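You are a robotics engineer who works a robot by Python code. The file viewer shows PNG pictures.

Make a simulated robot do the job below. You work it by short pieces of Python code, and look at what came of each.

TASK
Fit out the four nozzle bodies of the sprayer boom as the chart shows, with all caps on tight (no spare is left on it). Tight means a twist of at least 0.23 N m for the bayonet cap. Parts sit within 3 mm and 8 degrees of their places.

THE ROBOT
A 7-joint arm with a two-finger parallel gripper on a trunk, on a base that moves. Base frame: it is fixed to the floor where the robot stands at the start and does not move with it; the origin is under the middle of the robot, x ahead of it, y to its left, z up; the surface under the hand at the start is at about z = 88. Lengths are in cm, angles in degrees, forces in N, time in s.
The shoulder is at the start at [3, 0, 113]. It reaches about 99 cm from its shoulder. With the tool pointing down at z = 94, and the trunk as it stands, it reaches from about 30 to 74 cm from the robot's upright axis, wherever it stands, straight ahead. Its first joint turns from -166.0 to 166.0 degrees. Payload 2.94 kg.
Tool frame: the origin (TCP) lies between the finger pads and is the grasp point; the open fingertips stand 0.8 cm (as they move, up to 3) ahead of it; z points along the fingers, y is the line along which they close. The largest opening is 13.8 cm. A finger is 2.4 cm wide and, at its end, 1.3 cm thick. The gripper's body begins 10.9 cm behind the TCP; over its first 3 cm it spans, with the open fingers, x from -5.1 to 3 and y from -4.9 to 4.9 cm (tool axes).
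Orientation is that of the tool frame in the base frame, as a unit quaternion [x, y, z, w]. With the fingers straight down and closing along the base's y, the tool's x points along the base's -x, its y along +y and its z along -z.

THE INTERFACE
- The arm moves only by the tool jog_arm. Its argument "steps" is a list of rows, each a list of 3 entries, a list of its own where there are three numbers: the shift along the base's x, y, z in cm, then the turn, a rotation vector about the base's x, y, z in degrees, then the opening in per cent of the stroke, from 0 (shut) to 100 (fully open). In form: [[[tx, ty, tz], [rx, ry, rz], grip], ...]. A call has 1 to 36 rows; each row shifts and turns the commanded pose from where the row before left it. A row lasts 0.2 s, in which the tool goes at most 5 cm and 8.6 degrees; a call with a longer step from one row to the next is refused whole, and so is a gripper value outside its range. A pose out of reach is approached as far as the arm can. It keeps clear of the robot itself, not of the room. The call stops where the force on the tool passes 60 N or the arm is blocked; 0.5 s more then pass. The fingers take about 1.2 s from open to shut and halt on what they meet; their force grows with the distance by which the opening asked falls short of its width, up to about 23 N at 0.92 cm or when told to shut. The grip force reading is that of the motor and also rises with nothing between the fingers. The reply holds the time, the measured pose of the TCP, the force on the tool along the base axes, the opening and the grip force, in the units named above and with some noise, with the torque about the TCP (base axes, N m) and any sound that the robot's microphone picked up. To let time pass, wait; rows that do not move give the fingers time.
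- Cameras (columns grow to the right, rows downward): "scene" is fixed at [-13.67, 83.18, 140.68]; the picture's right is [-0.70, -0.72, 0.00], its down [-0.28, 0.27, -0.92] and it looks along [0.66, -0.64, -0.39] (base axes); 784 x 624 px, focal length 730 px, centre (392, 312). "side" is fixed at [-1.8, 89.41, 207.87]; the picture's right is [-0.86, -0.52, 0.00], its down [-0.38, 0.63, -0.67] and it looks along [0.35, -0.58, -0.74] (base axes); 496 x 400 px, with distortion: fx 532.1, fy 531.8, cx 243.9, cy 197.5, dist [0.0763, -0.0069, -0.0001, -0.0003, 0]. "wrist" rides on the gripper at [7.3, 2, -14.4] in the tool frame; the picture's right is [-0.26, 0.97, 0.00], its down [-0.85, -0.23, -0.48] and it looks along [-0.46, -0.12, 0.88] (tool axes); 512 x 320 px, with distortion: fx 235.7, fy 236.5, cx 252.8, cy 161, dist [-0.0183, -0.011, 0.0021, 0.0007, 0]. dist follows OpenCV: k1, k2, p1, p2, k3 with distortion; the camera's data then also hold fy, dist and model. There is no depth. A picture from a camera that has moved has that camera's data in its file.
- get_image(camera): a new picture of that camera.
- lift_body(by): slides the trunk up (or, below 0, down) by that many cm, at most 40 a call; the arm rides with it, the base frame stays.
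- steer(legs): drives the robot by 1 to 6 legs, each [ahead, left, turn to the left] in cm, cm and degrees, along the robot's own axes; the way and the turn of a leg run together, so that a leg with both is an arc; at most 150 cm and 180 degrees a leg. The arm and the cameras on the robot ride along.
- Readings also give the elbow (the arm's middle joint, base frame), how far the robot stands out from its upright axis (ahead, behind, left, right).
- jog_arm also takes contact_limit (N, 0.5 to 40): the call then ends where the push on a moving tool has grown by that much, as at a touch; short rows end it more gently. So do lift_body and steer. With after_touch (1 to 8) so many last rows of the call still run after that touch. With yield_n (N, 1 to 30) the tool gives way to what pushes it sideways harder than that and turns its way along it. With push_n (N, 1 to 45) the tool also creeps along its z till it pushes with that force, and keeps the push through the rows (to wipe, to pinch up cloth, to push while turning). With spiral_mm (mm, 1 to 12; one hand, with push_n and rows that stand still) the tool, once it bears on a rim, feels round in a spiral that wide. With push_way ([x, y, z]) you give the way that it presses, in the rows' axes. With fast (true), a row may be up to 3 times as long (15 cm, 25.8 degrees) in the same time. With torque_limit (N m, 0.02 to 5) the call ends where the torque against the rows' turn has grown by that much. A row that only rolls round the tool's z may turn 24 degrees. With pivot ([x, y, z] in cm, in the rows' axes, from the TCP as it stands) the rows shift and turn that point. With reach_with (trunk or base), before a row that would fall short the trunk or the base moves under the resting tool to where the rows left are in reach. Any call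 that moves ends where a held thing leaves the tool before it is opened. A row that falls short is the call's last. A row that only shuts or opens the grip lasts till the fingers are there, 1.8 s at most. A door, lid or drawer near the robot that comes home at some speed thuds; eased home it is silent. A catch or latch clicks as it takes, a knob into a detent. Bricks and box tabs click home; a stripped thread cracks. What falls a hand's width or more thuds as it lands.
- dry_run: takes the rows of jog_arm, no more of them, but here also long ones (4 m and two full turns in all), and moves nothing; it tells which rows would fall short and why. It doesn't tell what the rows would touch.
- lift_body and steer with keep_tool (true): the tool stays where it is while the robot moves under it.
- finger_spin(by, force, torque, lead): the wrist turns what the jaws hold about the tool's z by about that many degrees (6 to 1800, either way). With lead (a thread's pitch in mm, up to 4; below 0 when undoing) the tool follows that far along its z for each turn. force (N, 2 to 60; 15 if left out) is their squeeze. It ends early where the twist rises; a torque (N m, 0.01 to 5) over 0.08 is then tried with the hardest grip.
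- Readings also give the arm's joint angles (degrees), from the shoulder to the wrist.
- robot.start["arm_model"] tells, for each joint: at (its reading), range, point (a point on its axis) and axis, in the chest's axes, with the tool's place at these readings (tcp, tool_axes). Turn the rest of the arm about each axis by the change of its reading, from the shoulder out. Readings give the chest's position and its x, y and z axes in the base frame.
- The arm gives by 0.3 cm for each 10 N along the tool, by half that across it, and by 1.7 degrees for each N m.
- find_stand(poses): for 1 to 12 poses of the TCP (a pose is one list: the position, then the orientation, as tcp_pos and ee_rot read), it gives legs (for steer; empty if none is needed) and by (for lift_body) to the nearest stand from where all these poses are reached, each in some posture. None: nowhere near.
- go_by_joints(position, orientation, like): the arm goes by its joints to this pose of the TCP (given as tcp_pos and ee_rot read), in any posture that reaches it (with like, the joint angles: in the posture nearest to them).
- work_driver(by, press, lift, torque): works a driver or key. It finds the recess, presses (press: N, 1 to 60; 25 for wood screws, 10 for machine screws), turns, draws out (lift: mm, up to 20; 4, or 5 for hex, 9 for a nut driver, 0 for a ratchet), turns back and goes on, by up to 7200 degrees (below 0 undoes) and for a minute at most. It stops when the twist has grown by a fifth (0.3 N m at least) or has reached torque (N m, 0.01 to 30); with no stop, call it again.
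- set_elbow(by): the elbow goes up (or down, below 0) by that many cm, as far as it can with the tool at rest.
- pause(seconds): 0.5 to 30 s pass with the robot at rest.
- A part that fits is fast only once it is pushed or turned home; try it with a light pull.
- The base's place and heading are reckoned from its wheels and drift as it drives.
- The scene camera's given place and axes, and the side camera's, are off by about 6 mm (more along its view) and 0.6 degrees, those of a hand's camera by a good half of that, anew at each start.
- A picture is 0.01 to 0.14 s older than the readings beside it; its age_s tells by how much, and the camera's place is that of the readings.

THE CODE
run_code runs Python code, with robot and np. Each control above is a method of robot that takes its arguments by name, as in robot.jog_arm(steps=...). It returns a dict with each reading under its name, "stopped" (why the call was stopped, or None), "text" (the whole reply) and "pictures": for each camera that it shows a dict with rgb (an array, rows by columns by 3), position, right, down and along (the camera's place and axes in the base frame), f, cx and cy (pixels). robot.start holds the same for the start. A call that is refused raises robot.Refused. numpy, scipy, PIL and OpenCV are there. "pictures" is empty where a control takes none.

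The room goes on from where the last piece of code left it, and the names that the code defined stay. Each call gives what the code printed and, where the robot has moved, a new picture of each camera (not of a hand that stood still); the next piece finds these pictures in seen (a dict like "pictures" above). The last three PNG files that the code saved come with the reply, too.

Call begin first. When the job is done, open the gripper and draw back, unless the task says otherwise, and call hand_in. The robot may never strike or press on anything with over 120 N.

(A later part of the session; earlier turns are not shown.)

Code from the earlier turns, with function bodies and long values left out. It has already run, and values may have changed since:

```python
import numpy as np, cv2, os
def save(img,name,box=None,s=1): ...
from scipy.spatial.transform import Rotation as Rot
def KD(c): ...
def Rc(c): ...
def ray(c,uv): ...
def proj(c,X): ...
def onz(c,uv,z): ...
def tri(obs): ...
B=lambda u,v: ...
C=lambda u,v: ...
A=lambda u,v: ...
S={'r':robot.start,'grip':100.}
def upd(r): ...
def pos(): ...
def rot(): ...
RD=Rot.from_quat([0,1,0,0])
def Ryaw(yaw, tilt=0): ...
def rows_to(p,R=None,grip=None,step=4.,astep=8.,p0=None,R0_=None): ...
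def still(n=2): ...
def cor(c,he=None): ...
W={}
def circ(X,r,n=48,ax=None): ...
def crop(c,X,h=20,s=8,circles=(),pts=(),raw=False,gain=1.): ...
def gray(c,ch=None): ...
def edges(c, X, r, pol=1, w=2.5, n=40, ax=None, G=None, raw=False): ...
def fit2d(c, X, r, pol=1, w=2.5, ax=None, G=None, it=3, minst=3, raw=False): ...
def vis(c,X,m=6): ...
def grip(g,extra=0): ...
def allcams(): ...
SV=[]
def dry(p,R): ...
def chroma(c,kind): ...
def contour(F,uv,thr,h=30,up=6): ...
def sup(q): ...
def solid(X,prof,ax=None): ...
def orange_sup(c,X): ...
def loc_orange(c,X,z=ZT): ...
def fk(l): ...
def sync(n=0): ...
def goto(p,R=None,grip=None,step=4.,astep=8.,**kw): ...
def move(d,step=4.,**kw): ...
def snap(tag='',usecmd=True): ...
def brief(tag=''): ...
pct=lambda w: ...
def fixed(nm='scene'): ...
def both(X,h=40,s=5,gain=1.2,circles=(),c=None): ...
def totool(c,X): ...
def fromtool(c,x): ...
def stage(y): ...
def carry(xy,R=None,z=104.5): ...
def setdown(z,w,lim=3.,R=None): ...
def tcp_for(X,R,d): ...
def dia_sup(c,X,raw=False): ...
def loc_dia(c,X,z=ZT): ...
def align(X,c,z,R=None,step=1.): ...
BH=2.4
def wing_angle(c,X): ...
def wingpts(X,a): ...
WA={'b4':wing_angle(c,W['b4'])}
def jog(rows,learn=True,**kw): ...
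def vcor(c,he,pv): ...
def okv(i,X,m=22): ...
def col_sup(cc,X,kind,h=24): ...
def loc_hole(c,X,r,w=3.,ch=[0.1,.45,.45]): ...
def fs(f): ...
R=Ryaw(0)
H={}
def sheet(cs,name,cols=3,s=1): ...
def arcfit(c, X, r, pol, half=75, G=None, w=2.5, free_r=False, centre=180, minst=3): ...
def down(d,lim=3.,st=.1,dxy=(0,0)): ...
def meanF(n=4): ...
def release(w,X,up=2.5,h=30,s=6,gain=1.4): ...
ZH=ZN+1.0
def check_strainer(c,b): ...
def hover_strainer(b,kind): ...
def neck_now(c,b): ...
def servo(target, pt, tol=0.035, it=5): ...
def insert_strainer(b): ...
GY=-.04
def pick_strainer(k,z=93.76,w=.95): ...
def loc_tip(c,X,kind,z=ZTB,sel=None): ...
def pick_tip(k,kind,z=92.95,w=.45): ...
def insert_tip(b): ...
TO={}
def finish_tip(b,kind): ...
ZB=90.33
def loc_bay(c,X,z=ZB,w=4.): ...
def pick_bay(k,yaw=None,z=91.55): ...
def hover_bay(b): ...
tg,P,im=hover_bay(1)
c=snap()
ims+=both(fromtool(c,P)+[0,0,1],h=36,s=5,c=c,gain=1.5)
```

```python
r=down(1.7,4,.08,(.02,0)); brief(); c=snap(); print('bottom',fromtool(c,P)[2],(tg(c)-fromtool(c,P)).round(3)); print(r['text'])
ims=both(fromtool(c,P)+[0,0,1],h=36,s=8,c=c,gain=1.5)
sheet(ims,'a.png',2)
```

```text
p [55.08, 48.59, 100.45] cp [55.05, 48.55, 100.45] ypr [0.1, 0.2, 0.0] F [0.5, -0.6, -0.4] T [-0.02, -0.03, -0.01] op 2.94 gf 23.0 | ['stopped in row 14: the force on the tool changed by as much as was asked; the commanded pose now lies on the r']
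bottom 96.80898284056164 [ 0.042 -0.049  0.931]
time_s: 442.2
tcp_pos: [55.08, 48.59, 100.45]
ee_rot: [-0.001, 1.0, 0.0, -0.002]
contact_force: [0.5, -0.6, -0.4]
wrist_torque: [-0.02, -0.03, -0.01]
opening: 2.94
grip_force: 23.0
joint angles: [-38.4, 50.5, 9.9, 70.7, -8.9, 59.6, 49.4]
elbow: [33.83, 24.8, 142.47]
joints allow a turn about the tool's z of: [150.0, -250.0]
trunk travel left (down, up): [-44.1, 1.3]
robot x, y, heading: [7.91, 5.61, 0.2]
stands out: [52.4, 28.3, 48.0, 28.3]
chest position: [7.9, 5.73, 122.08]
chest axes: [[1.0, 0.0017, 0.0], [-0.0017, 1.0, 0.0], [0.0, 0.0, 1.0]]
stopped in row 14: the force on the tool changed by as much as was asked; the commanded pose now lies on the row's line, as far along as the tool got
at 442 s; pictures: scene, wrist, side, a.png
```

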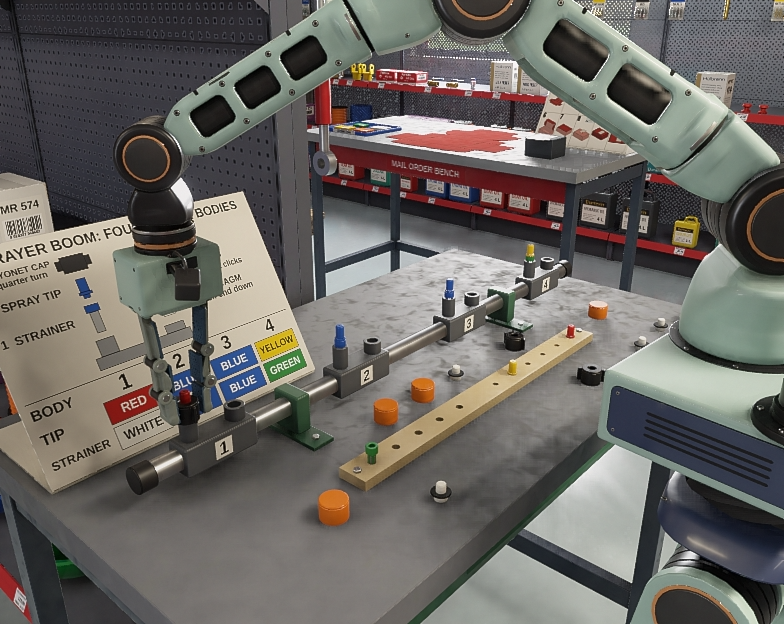

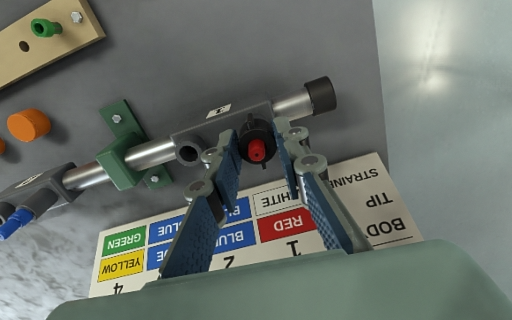

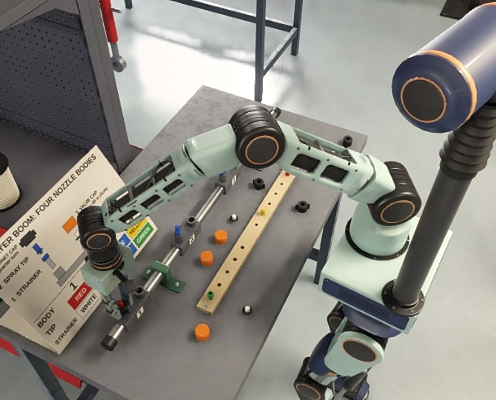

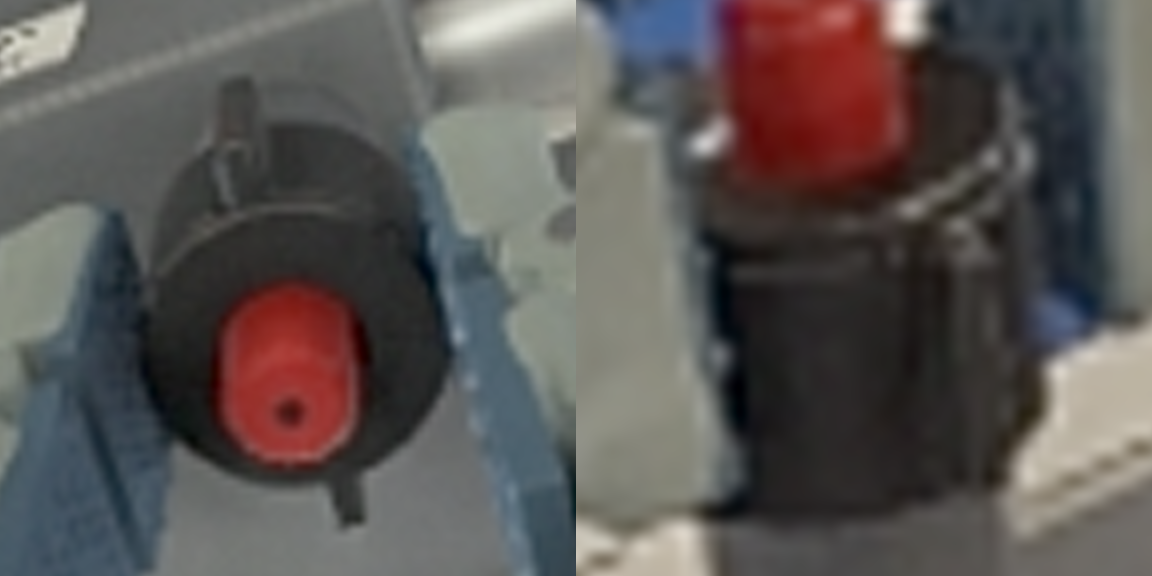

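```python
def yaw_now(): return (rot()*RD.inv()).as_euler('ZYX',degrees=True)[0]
def turn(deg,per=4.,push=5.,tl=.15):
    n=int(np.ceil(abs(deg)/per)); kw={}
    if push: kw['push_n']=push
    if tl: kw['torque_limit']=tl
    rows=[[[0,0,0],[0,0,-deg/n],S['grip']]]*n
    r=upd(robot.jog_arm(steps=rows,**kw))
    S['cp']=np.array([S['cp'][0],S['cp'][1],pos()[2]]); S['n']=1
    S['cR']=rot() if r['stopped'] else Rot.from_rotvec([0,0,-deg],degrees=True)*S['cR']
    return r
for i in range(3):
    r=turn(20); brief('turn')
    if r['stopped'] or abs(r['wrist_torque'][2])>.12: break
c=snap(); ims=both(fromtool(c,P)+[0,0,1],h=36,s=8,c=c,gain=1.5); sheet(ims,'a.png',2)
```

```text
turn p [55.09, 48.62, 100.4] cp [55.05, 48.55, 100.4] ypr [-20.0, -0.1, 0.0] F [0.2, -0.2, 4.2] T [-0.02, 0.03, 0.07] op 2.94 gf 22.9 | []
turn p [55.16, 48.68, 100.3] cp [55.05, 48.55, 100.3] ypr [-40.0, 0.1, -0.1] F [0.1, -0.1, 5.2] T [-0.08, 0.06, 0.05] op 2.94 gf 22.5 | []
turn p [55.18, 48.69, 100.26] cp [55.05, 48.55, 100.26] ypr [-60.0, 0.3, -0.0] F [0.7, 0.3, 5.4] T [-0.02, 0.04, 0.03] op 2.94 gf 23.1 | []
at 446 s; pictures: scene, wrist, side, a.png
```

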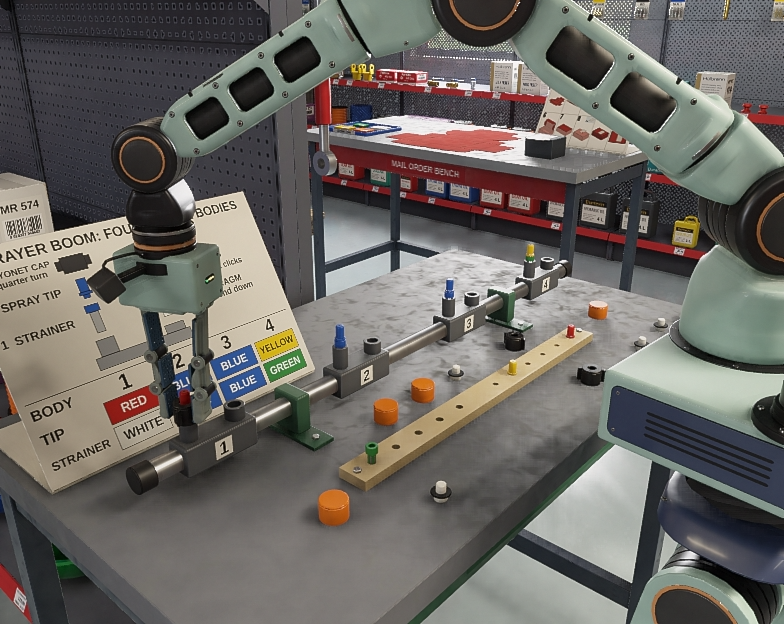

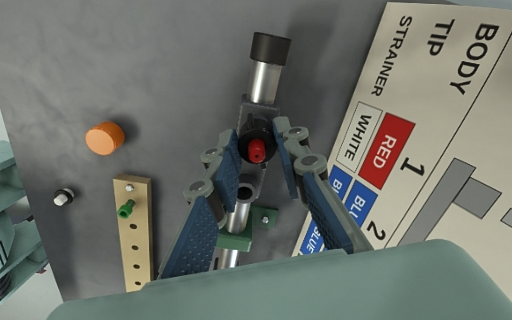

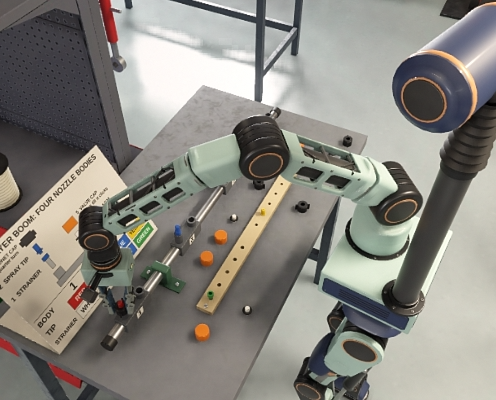

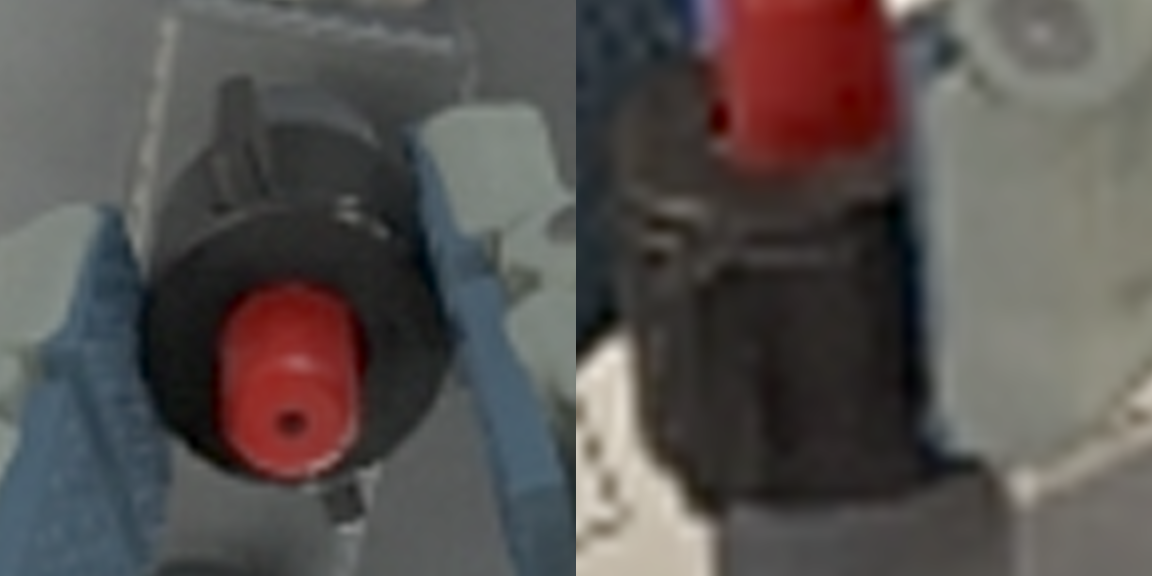

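```python
def twist(n=3):
    v=[S['r']['wrist_torque'][2]]
    for i in range(n-1): v.append(upd(robot.pause(seconds=.5))['wrist_torque'][2])
    return np.mean(v),v
for i in range(14):
    r=turn(4,per=1.,tl=.15); t=r['wrist_torque'][2]; print(round(yaw_now(),1),r['tcp_pos'],r['contact_force'],t,r['stopped'],[l for l in r['text'].split('\n') if 'sound' in l or 'heard' in l])
    if r['stopped'] or t>.14: break
print(twist()); print(S['r']['text'])
c=snap(); ims=both(fromtool(c,P)+[0,0,1],h=36,s=8,c=c,gain=1.5); sheet(ims,'a.png',2)
```

```text
-63.9 [55.18, 48.68, 100.25] [0.7, 1.8, 4.0] 0.08 None []
-68.0 [55.1, 48.63, 100.16] [1.4, 1.3, 6.0] 0.13 None []
-71.9 [55.1, 48.63, 100.14] [0.8, 0.2, 3.2] 0.13 None []
-75.6 [55.11, 48.63, 100.13] [1.5, 1.9, 5.4] 0.13 None []
-79.8 [55.12, 48.63, 100.11] [0.5, 0.6, 3.6] 0.17 None []
(np.float64(0.15000000000000002), [0.17, 0.13, 0.15])
time_s: 453.0
tcp_pos: [55.12, 48.63, 100.11]
ee_rot: [0.642, 0.767, 0.003, -0.003]
contact_force: [1.4, 1.6, 3.2]
mean force: [1.37, 1.52, 3.91]
wrist_torque: [0.05, 0.06, 0.15]
opening: 2.94
grip_force: 22.7
joint angles: [-48.5, 50.4, -8.0, 71.0, 7.5, 58.8, 119.5]
elbow: [31.2, 27.79, 142.5]
trunk travel left (down, up): [-44.1, 1.3]
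robot x, y, heading: [7.91, 5.61, 0.2]
stands out: [52.5, 28.3, 52.7, 28.3]
chest position: [7.85, 5.66, 122.04]
chest axes: [[1.0, 0.0017, 0.0001], [-0.0017, 1.0, 0.0001], [-0.0001, -0.0001, 1.0]]
at 453 s; pictures: scene, wrist, side, a.png
```

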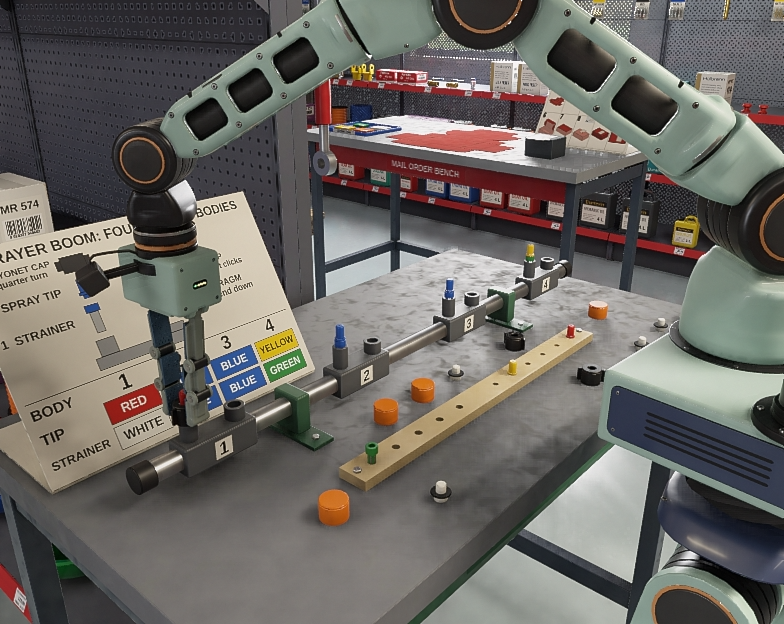

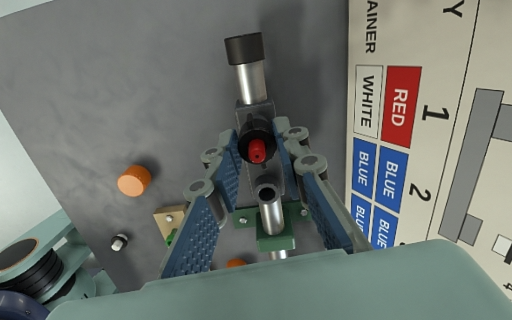

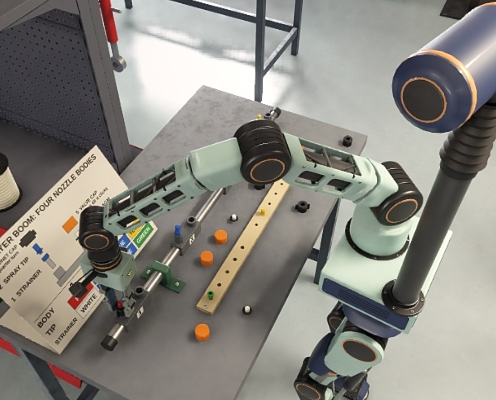

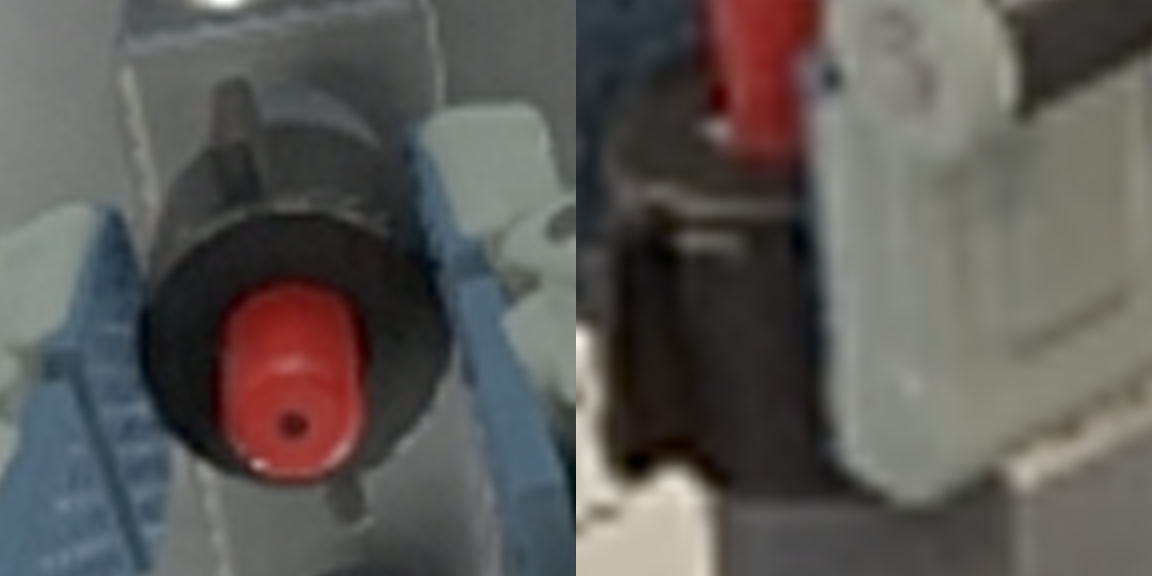

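```python
def extras(r): return [l for l in r['text'].split('\n') if not any(l.startswith(k) for k in ['time_s','tcp_pos','ee_rot','contact_force','wrist_torque','opening','grip_force','joint angles','elbow','trunk travel','robot x','stands out','chest ','joints allow','mean force'])]
for i in range(10):
    r=turn(3,per=1.,tl=.15); m,v=twist(3); print(round(yaw_now(),1),r['tcp_pos'],r['contact_force'],v,extras(r))
    if r['stopped'] or m>.30: break
c=snap(); ims=both(fromtool(c,P)+[0,0,1],h=36,s=8,c=c,gain=1.5); sheet(ims,'a.png',2)
```

```text
-82.6 [55.24, 48.67, 100.04] [1.6, 0.3, 5.2] [0.2, 0.18, 0.18] []
-86.0 [55.24, 48.68, 100.02] [1.5, 0.6, 3.5] [0.19, 0.22, 0.16] []
-88.7 [55.25, 48.69, 100.01] [0.1, 1.8, 4.5] [0.23, 0.21, 0.23] []
-91.8 [55.25, 48.72, 100.0] [0.3, 0.3, 3.1] [0.21, 0.24, 0.24] []
-94.8 [55.31, 48.64, 100.04] [0.7, 0.9, 4.0] [0.27, 0.18, 0.23] []
-98.0 [55.31, 48.63, 100.03] [0.4, 0.0, 4.6] [0.27, 0.25, 0.24] []
-100.5 [55.32, 48.62, 100.03] [1.2, 1.2, 4.5] [0.26, 0.26, 0.23] []
-102.6 [55.33, 48.66, 100.01] [0.3, -0.2, -1.2] [-0.04, -0.02, -0.02] ['stopped in row 3: the torque grew by the amount asked; the commanded pose is now the measured one']
at 469 s; pictures: scene, wrist, side, a.png
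```

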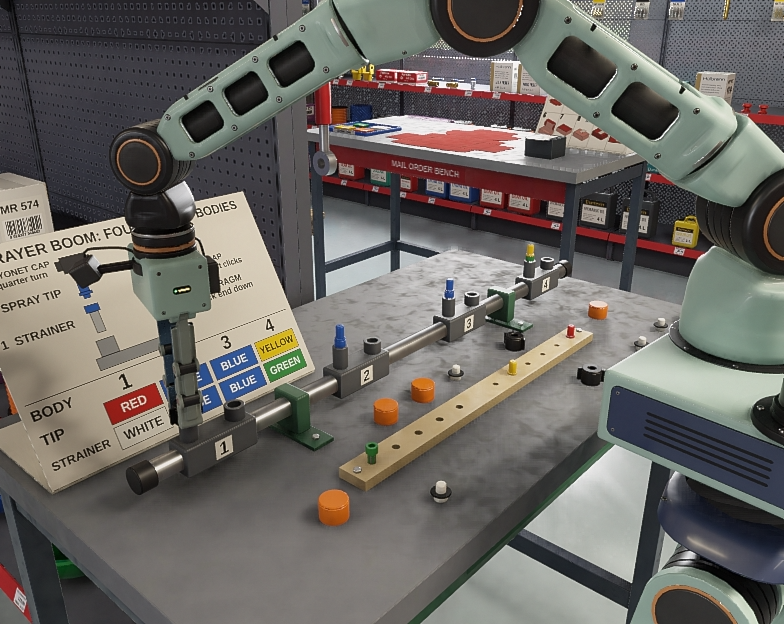

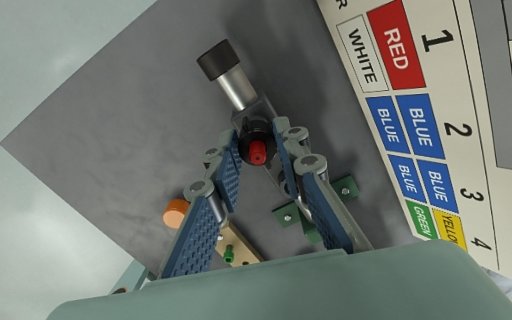

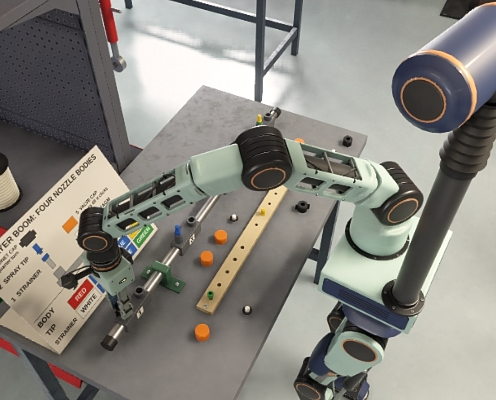

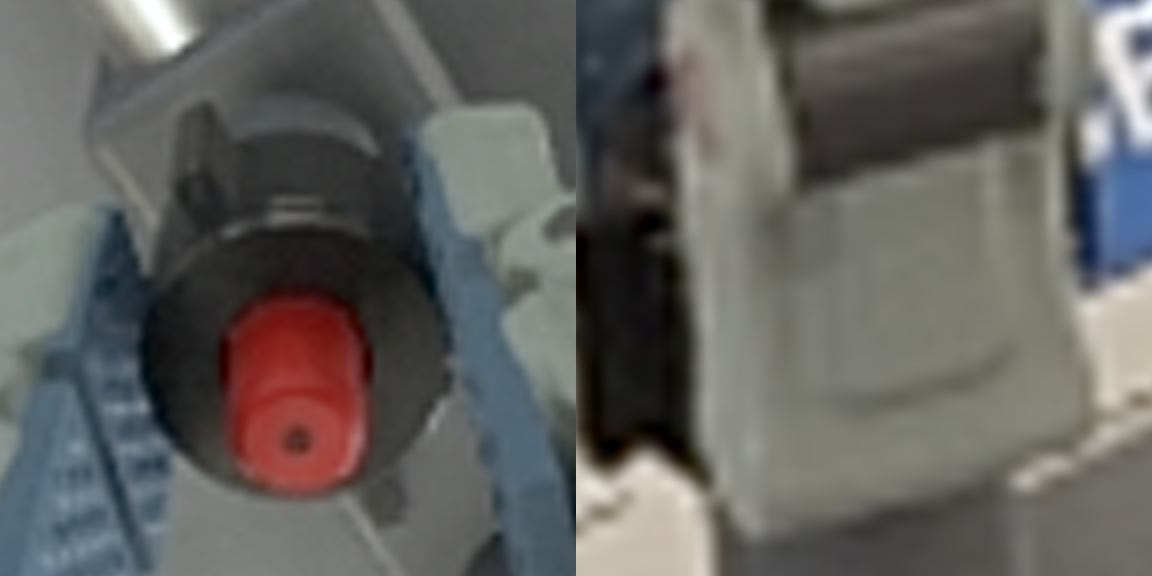

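```python
c0=snap(usecmd=False)
r=turn(4,per=.5,push=0,tl=.33); m,v=twist(3); print(round(yaw_now(),1),r['tcp_pos'],r['contact_force'],v,extras(r))
c=snap(usecmd=False)
sheet([crop(k,(257,140),h=36,s=10,gain=1.7) for k in (c0,c)],'a.png',2)
```

```text
-103.1 [55.34, 48.68, 100.01] [-0.4, -0.2, -0.4] [0.05, -0.17, -0.23] ['stopped in row 4: the torque grew by the amount asked; the commanded pose is now the measured one']
at 472 s; pictures: scene, wrist, side, a.png
```

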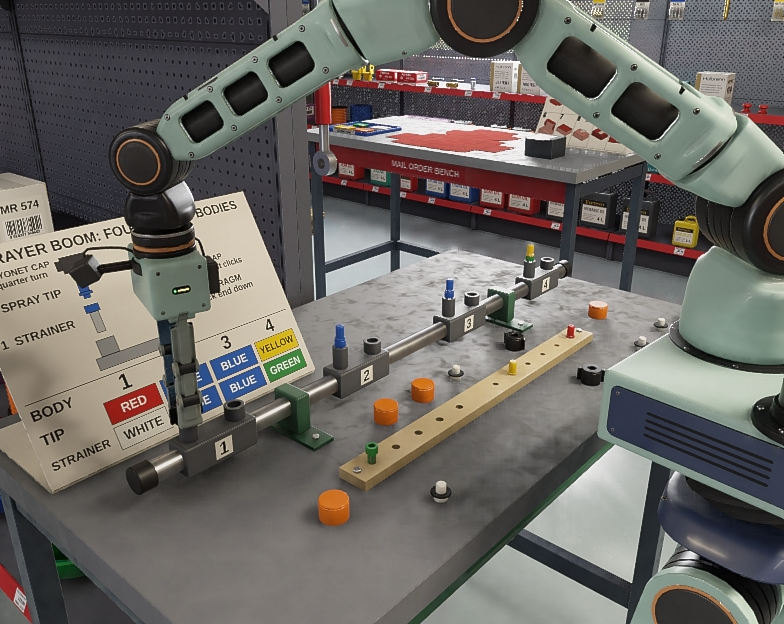

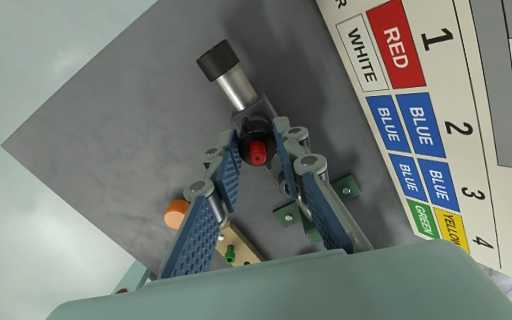

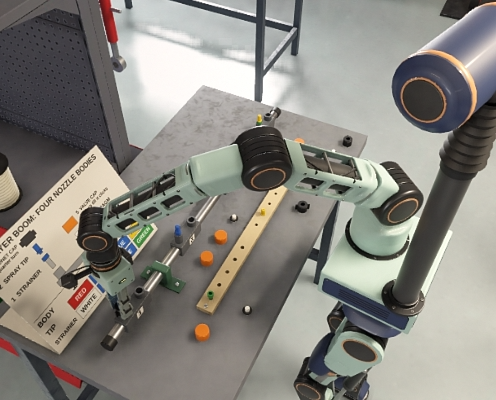

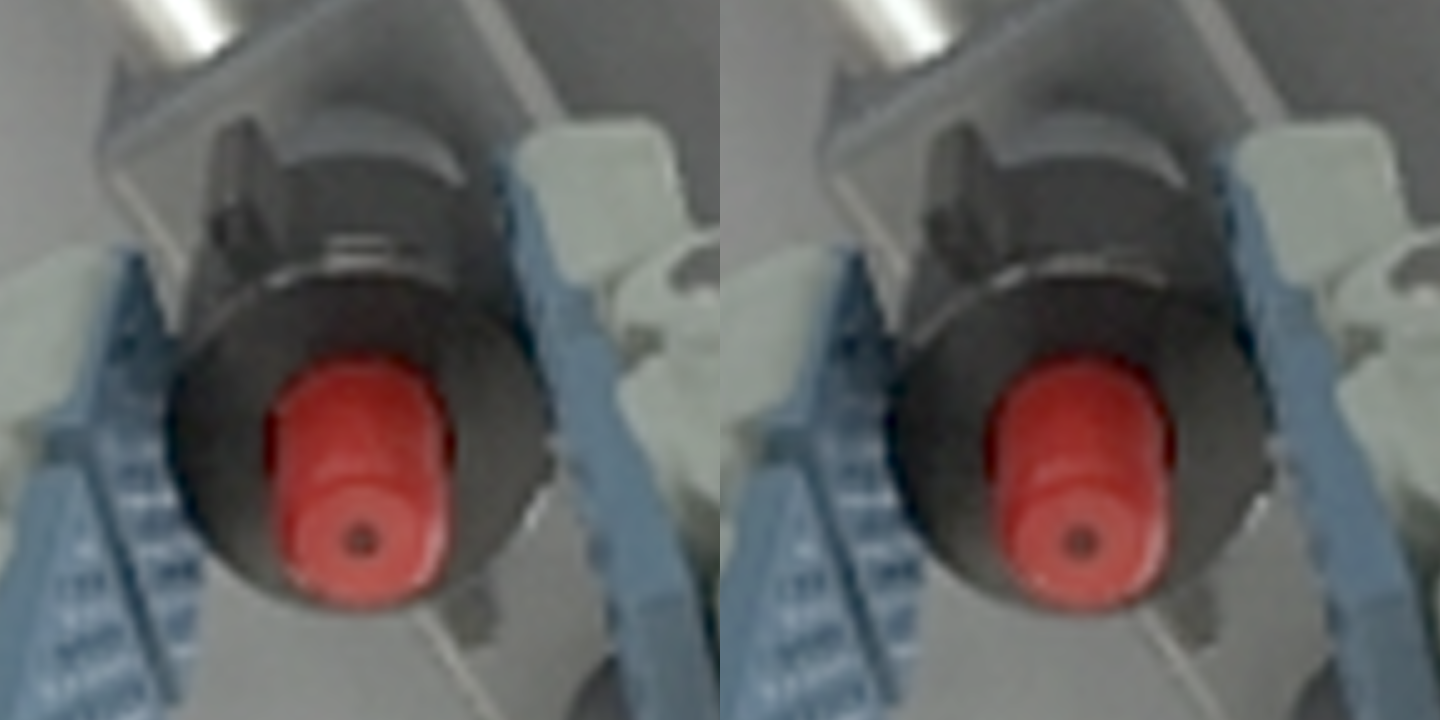

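```python
for i in range(14):
    r=turn(.5 if i<6 else 1.,per=.5 if i<6 else 1.,push=0,tl=0); print(round(yaw_now(),1),r['contact_force'],r['wrist_torque'],extras(r))
    if r['wrist_torque'][2]>.36: break
print(twist(3))
c=snap(usecmd=False)
sheet([crop(k,(257,140),h=36,s=10,gain=1.7) for k in (c0,c)],'a.png',2)
```

```text
-103.1 [0.2, 0.5, 0.4] [0.01, 0.02, 0.01] []
-103.2 [-0.6, 0.3, -0.9] [0.01, 0.01, 0.21] []
-103.8 [0.2, 1.0, -0.1] [0.01, -0.01, 0.41] []
(np.float64(0.39999999999999997), [0.41, 0.38, 0.41])
at 474 s; pictures: scene, wrist, side, a.png
```

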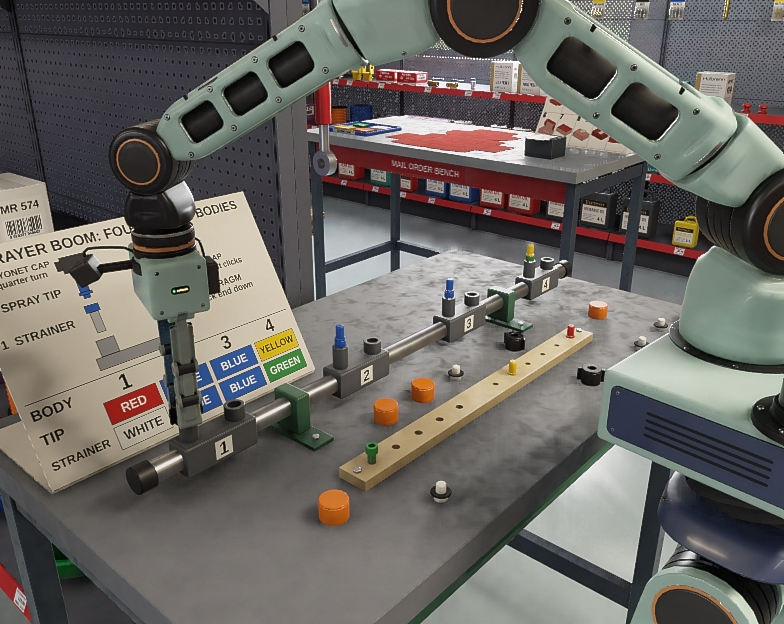

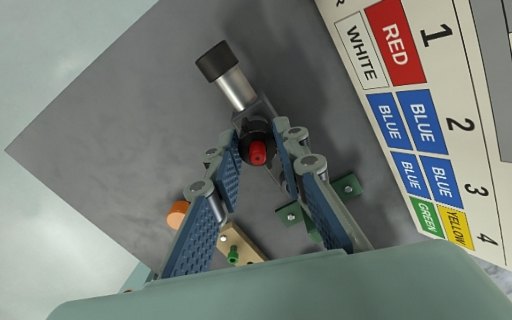

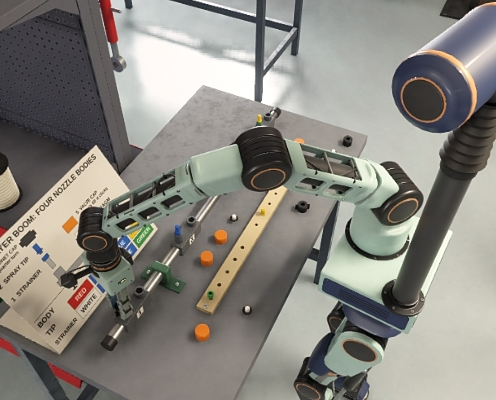

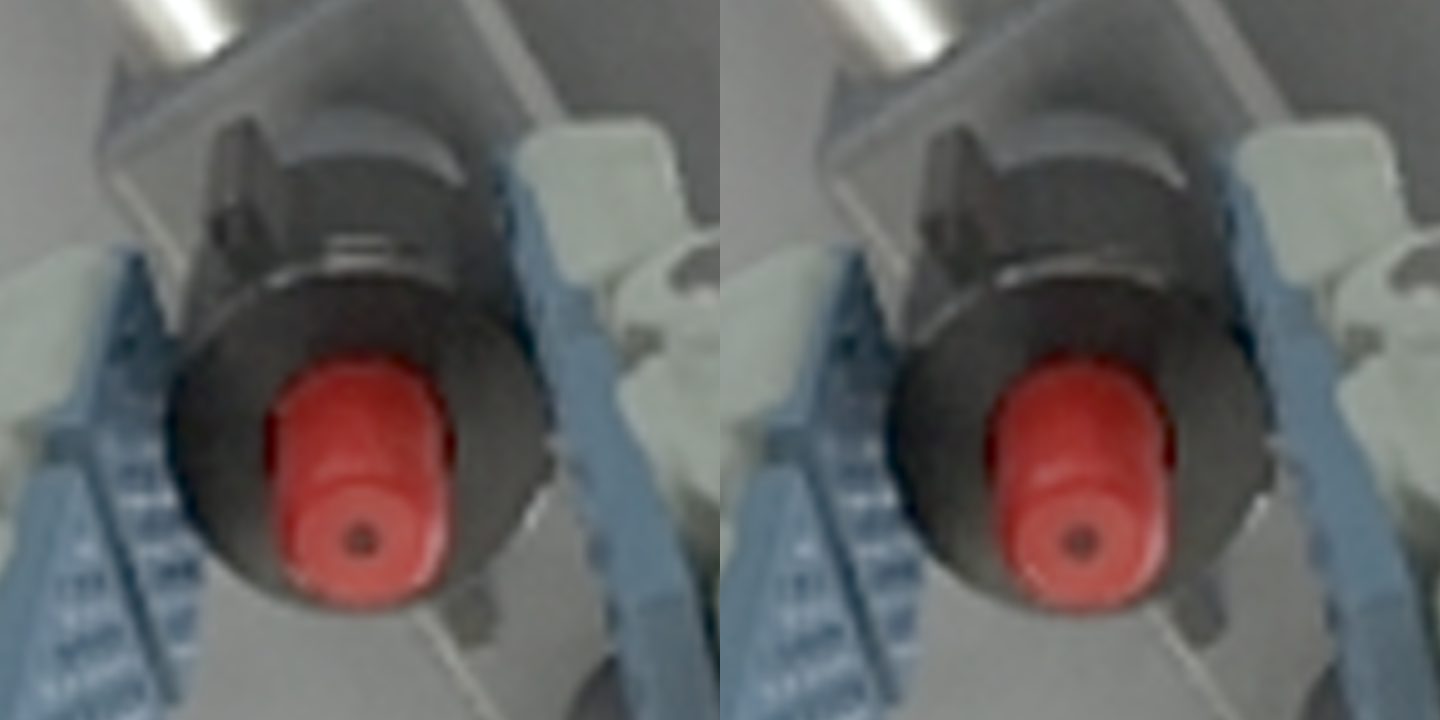

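```python
def pulltest(d=.2):
    r=upd(robot.jog_arm(steps=[[[0,0,d/2],[0,0,0],S['grip']]]*2+[[[0,0,0],[0,0,0],S['grip']]]*3)); print('pull',[l for l in r['text'].split('\n') if 'mean' in l],r['wrist_torque'],extras(r))
    r=upd(robot.jog_arm(steps=[[[0,0,-d/2],[0,0,0],S['grip']]]*2+[[[0,0,0],[0,0,0],S['grip']]]*2)); print('back',r['contact_force'],r['wrist_torque'])
pulltest()
grip(pct(4.6),1); brief(); sync()
move([0,0,2]); goto([S['cp'][0],S['cp'][1],106],step=2)
goto([55.2,48.55,106],R); goto([55.2,48.55,104.2],R); c=snap()
Xn=neck_now(c,1)
ims=both(Xn+[0,0,.8],h=36,s=8,c=c,gain=1.5,circles=[(Xn+[0,0,1.55],1.47),(Xn+[0,0,-.85],1.47)]); sheet(ims,'a.png',2)
move([0,0,2])
```

```text
pull ['mean force: [-0.14, -0.04, -5.0]'] [-0.01, -0.08, 0.37] []
back [-0.6, -0.9, 0.3] [-0.03, -0.08, 0.26]
 p [55.35, 48.68, 100.01] cp [55.05, 48.55, 100.01] ypr [-104.5, 0.2, 0.1] F [-0.7, -0.9, -0.6] T [-0.01, -0.01, 0.0] op 4.51 gf 0.0 | ['mean force: [-0.17, -0.32, -0.29]']
at 483 s; pictures: scene, wrist, side, a.png
```

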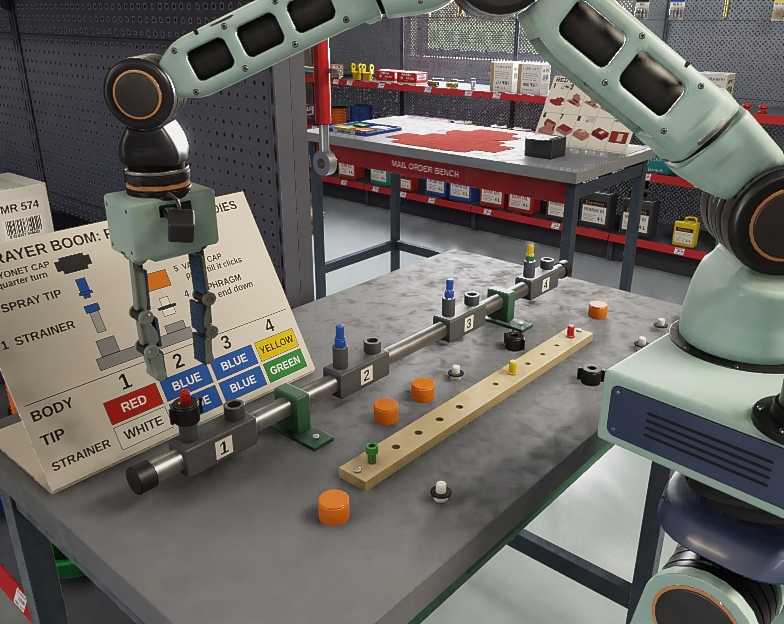

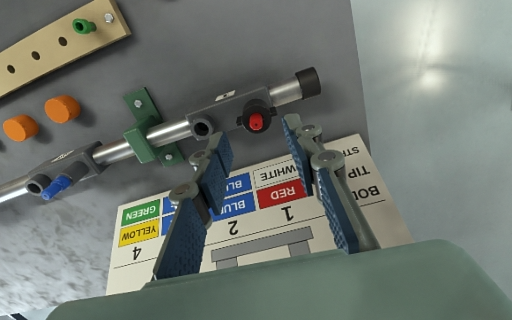

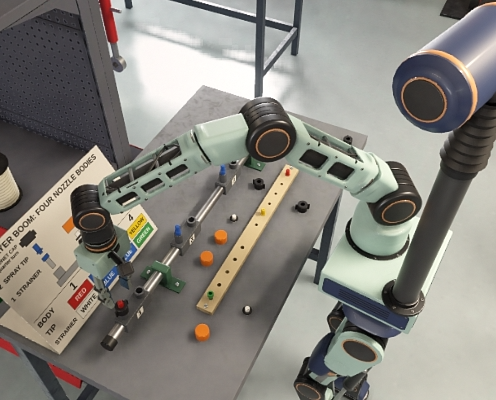

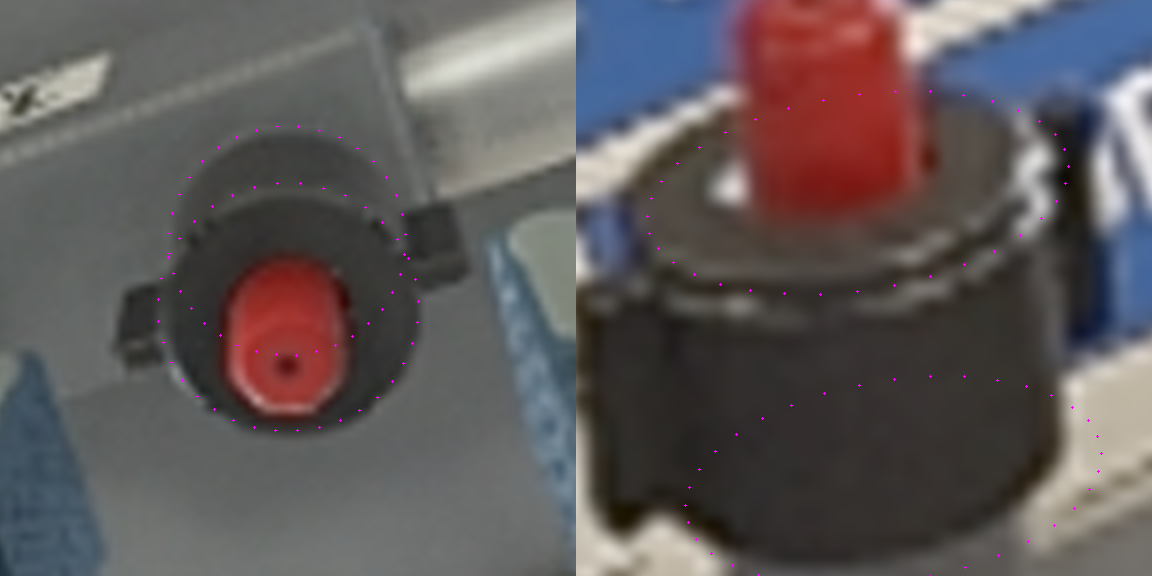

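```python
def seat_bay(b):
    tg,P,im=hover_bay(b)
    c,e=servo(tg,P,tol=.06,it=2)
    r=down(fromtool(c,P)[2]-98.75,3,.3); assert not r['stopped']
    c,e=servo(tg,P,tol=.04,it=4)
    r=down(2.4,4,.09); brief(); c=snap(); zb=fromtool(c,P)[2]; print('bottom',zb)
    return zb,P,both(fromtool(c,P)+[0,0,1],h=36,s=5,c=c,gain=1.5)
def tighten(goal=.33,maxdeg=125):
    z0=pos()[2]; y0=yaw_now()
    for d in [20,20,20,10,6]:
        r=turn(d,per=4 if d>10 else 2,tl=.2); print((round(y0-yaw_now(),1),round(r['tcp_pos'][2]-z0,2),r['wrist_torque'][2]),extras(r),end=' ')
        if r['stopped'] or r['wrist_torque'][2]>.22: break
    print()
    while y0-yaw_now()<maxdeg:
        r=turn(.5,per=.5,push=5 if y0-yaw_now()<92 else 0,tl=0); t=r['wrist_torque'][2]; print('%.1f:%.2f'%(y0-yaw_now(),t),end=' ')
        if extras(r): print(extras(r)); break
        if t>goal-.02:
            m,v=twist(3); print(v,end=' ')
            if m>goal: break
    m,v=twist(3); print('\nfinal',round(y0-yaw_now(),1),'dz',round(pos()[2]-z0,2),v,S['r']['contact_force'])
    return m
ims=pick_bay('b3',0)
zb,P,im=seat_bay(2); ims+=im
if zb<96.98:
    m=tighten(); c=snap(usecmd=False); ims+=both(fromtool(c,P)+[0,0,1],h=36,s=5,c=c,gain=1.5)
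sheet(ims,'a.png',4)
```

```text
[51.44 -9.66 90.33] r=0.661 rms=0.15 n=40 wing 0
 e [ 0.01   0.045 -0.011]
pre [-0.01   0.005  1.231] r=0.658 rms=0.16 n=40
closed p [51.45, -9.58, 91.79] cp [51.38, -9.58, 91.55] ypr [0.0, -0.1, -0.2] F [0.0, 0.1, 1.2] T [0.0, -0.01, -0.01] op 2.93 gf 22.9 | ['mean force: [0.12, -0.16, -0.03]']
held [-0.06  -0.019  1.306] r=0.660 rms=0.17 n=40
far rim [-0.069  0.004  1.306] r=1.470 rms=0.32 n=19
 e [-0.107  0.063 -3.007] e [-2.800e-02 -1.000e-03 -3.053e+00]
 e [-0.008 -0.035 -0.911]
 p [57.03, 23.58, 100.36] cp [56.95, 23.73, 100.36] ypr [-0.0, -0.1, 0.3] F [0.3, 0.0, 0.7] T [0.03, -0.04, -0.04] op 2.93 gf 22.5 | ['stopped in row 26: the force on the tool changed by as much as was asked; the commanded pose now lies on the r']
bottom 96.6532873804103
(np.float64(19.5), np.float64(-0.05), 0.0) [] (np.float64(39.5), np.float64(0.01), 0.02) [] (np.float64(59.6), np.float64(-0.04), 0.04) [] (np.float64(69.5), np.float64(-0.13), 0.11) [] (np.float64(75.5), np.float64(-0.15), 0.18) [] 
75.6:0.12 76.4:0.16 77.1:0.09 77.1:0.11 77.8:0.20 78.6:0.18 78.6:0.17 79.3:0.15 79.9:0.24 79.9:0.16 80.7:0.13 81.3:0.18 81.8:0.16 82.0:0.18 82.6:0.16 83.3:0.12 83.9:0.21 83.9:0.15 84.9:0.20 85.1:0.16 85.9:0.16 85.9:0.17 86.6:0.20 87.2:0.08 87.9:0.25 87.9:0.18 88.7:0.21 89.2:0.21 89.7:0.22 90.3:0.21 90.8:0.17 91.1:0.20 91.8:0.22 92.3:0.18 92.8:0.25 93.2:0.23 93.9:0.22 93.9:0.19 94.6:0.27 95.1:0.24 95.8:0.22 96.3:0.22 96.7:0.24 97.2:0.24 97.7:0.28 98.2:0.28 98.7:0.26 99.0:0.23 99.4:0.28 99.8:0.23 100.6:0.27 101.0:0.28 101.4:0.29 101.9:0.21 102.7:0.27 103.1:0.35 [0.35, 0.3, 0.25] 103.3:0.40 [0.4, 0.34, 0.35] 
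final 103.5 dz -0.29 [0.35, 0.3, 0.28] [2.4, 2.0, 4.5]
at 539 s; pictures: scene, wrist, side, a.png
```

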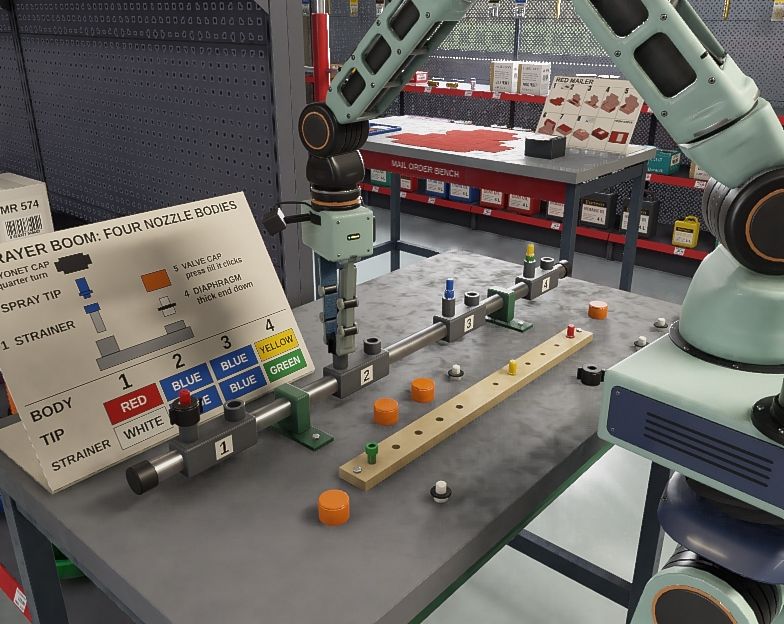

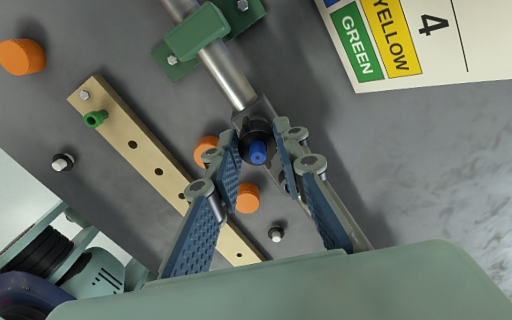

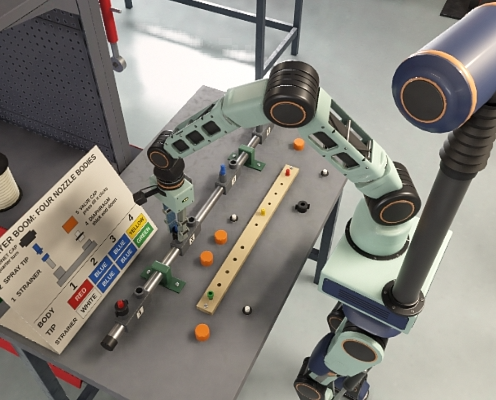

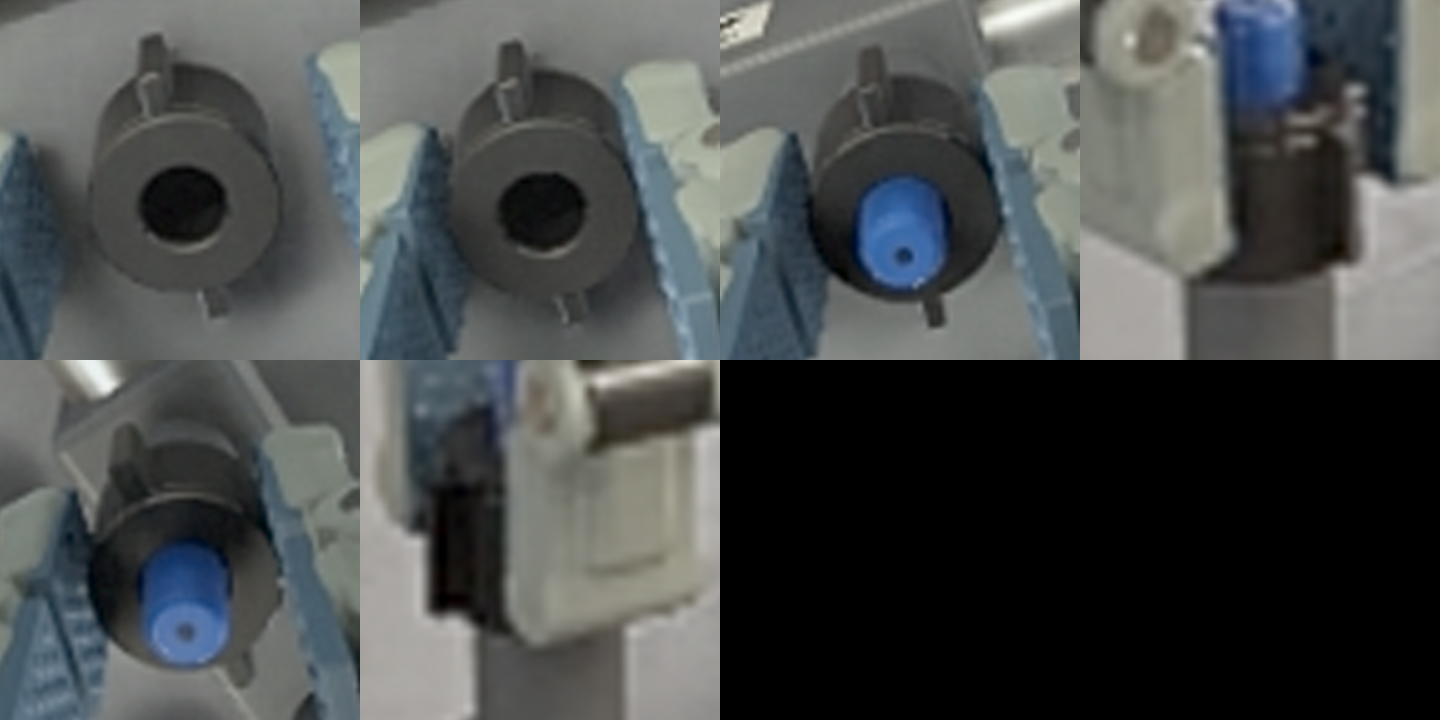

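```python
def confirm(goal=.38):
    for i in range(5):
        r=turn(.4,per=.4,push=0,tl=0); m,v=twist(2); print(round(yaw_now(),1),v,extras(r))
        if m>goal: break
    return m
def finish_bay(b):
    pulltest(); grip(pct(4.6),1); sync()
    move([0,0,2]); goto([S['cp'][0],S['cp'][1],106],step=2)
    n=W['n%d'%b]; goto([n[0],n[1],106],R); goto([n[0],n[1],104.2],R); c=snap(); Xn=neck_now(c,b)
    ims=both(Xn+[0,0,.8],h=36,s=5,c=c,gain=1.5,circles=[(Xn+[0,0,1.55],1.47),(Xn+[0,0,-.85],1.47)]); move([0,0,2]); return ims
confirm(); ims=finish_bay(2)
print({k:W[k] for k in ['b1','b2']})
for k,i in [('b1',11),('b2',10)]:
    X,f=loc_bay(SV[i],W[k]); WA[k]=wing_angle(SV[i],X-[0,0,BH]); W[k]=X; print(k,X,fs(f),WA[k])
sheet(ims,'a.png',2,1.5)
```

```text
-103.8 [0.38, 0.31] []
-104.2 [0.37, 0.33] []
-104.4 [0.38, 0.33] []
-105.1 [0.4, 0.36] []
-105.5 [0.35, 0.29] []
pull ['mean force: [3.05, 1.96, 0.32]'] [0.05, -0.07, 0.38] []
back [2.4, 1.4, 4.9] [0.04, -0.07, 0.3]
{'b1': array([35.88856044, -8.17913005, 90.31661294]), 'b2': array([ 36.10451076, -41.79345465,  89.90759387])}
b1 [35.81804591 -8.24252555 90.33      ] r=0.647 rms=0.16 n=40 32
b2 [ 36.08667115 -41.66168684  90.33      ] r=0.643 rms=0.18 n=40 114
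at 552 s; pictures: scene, wrist, side, a.png
```

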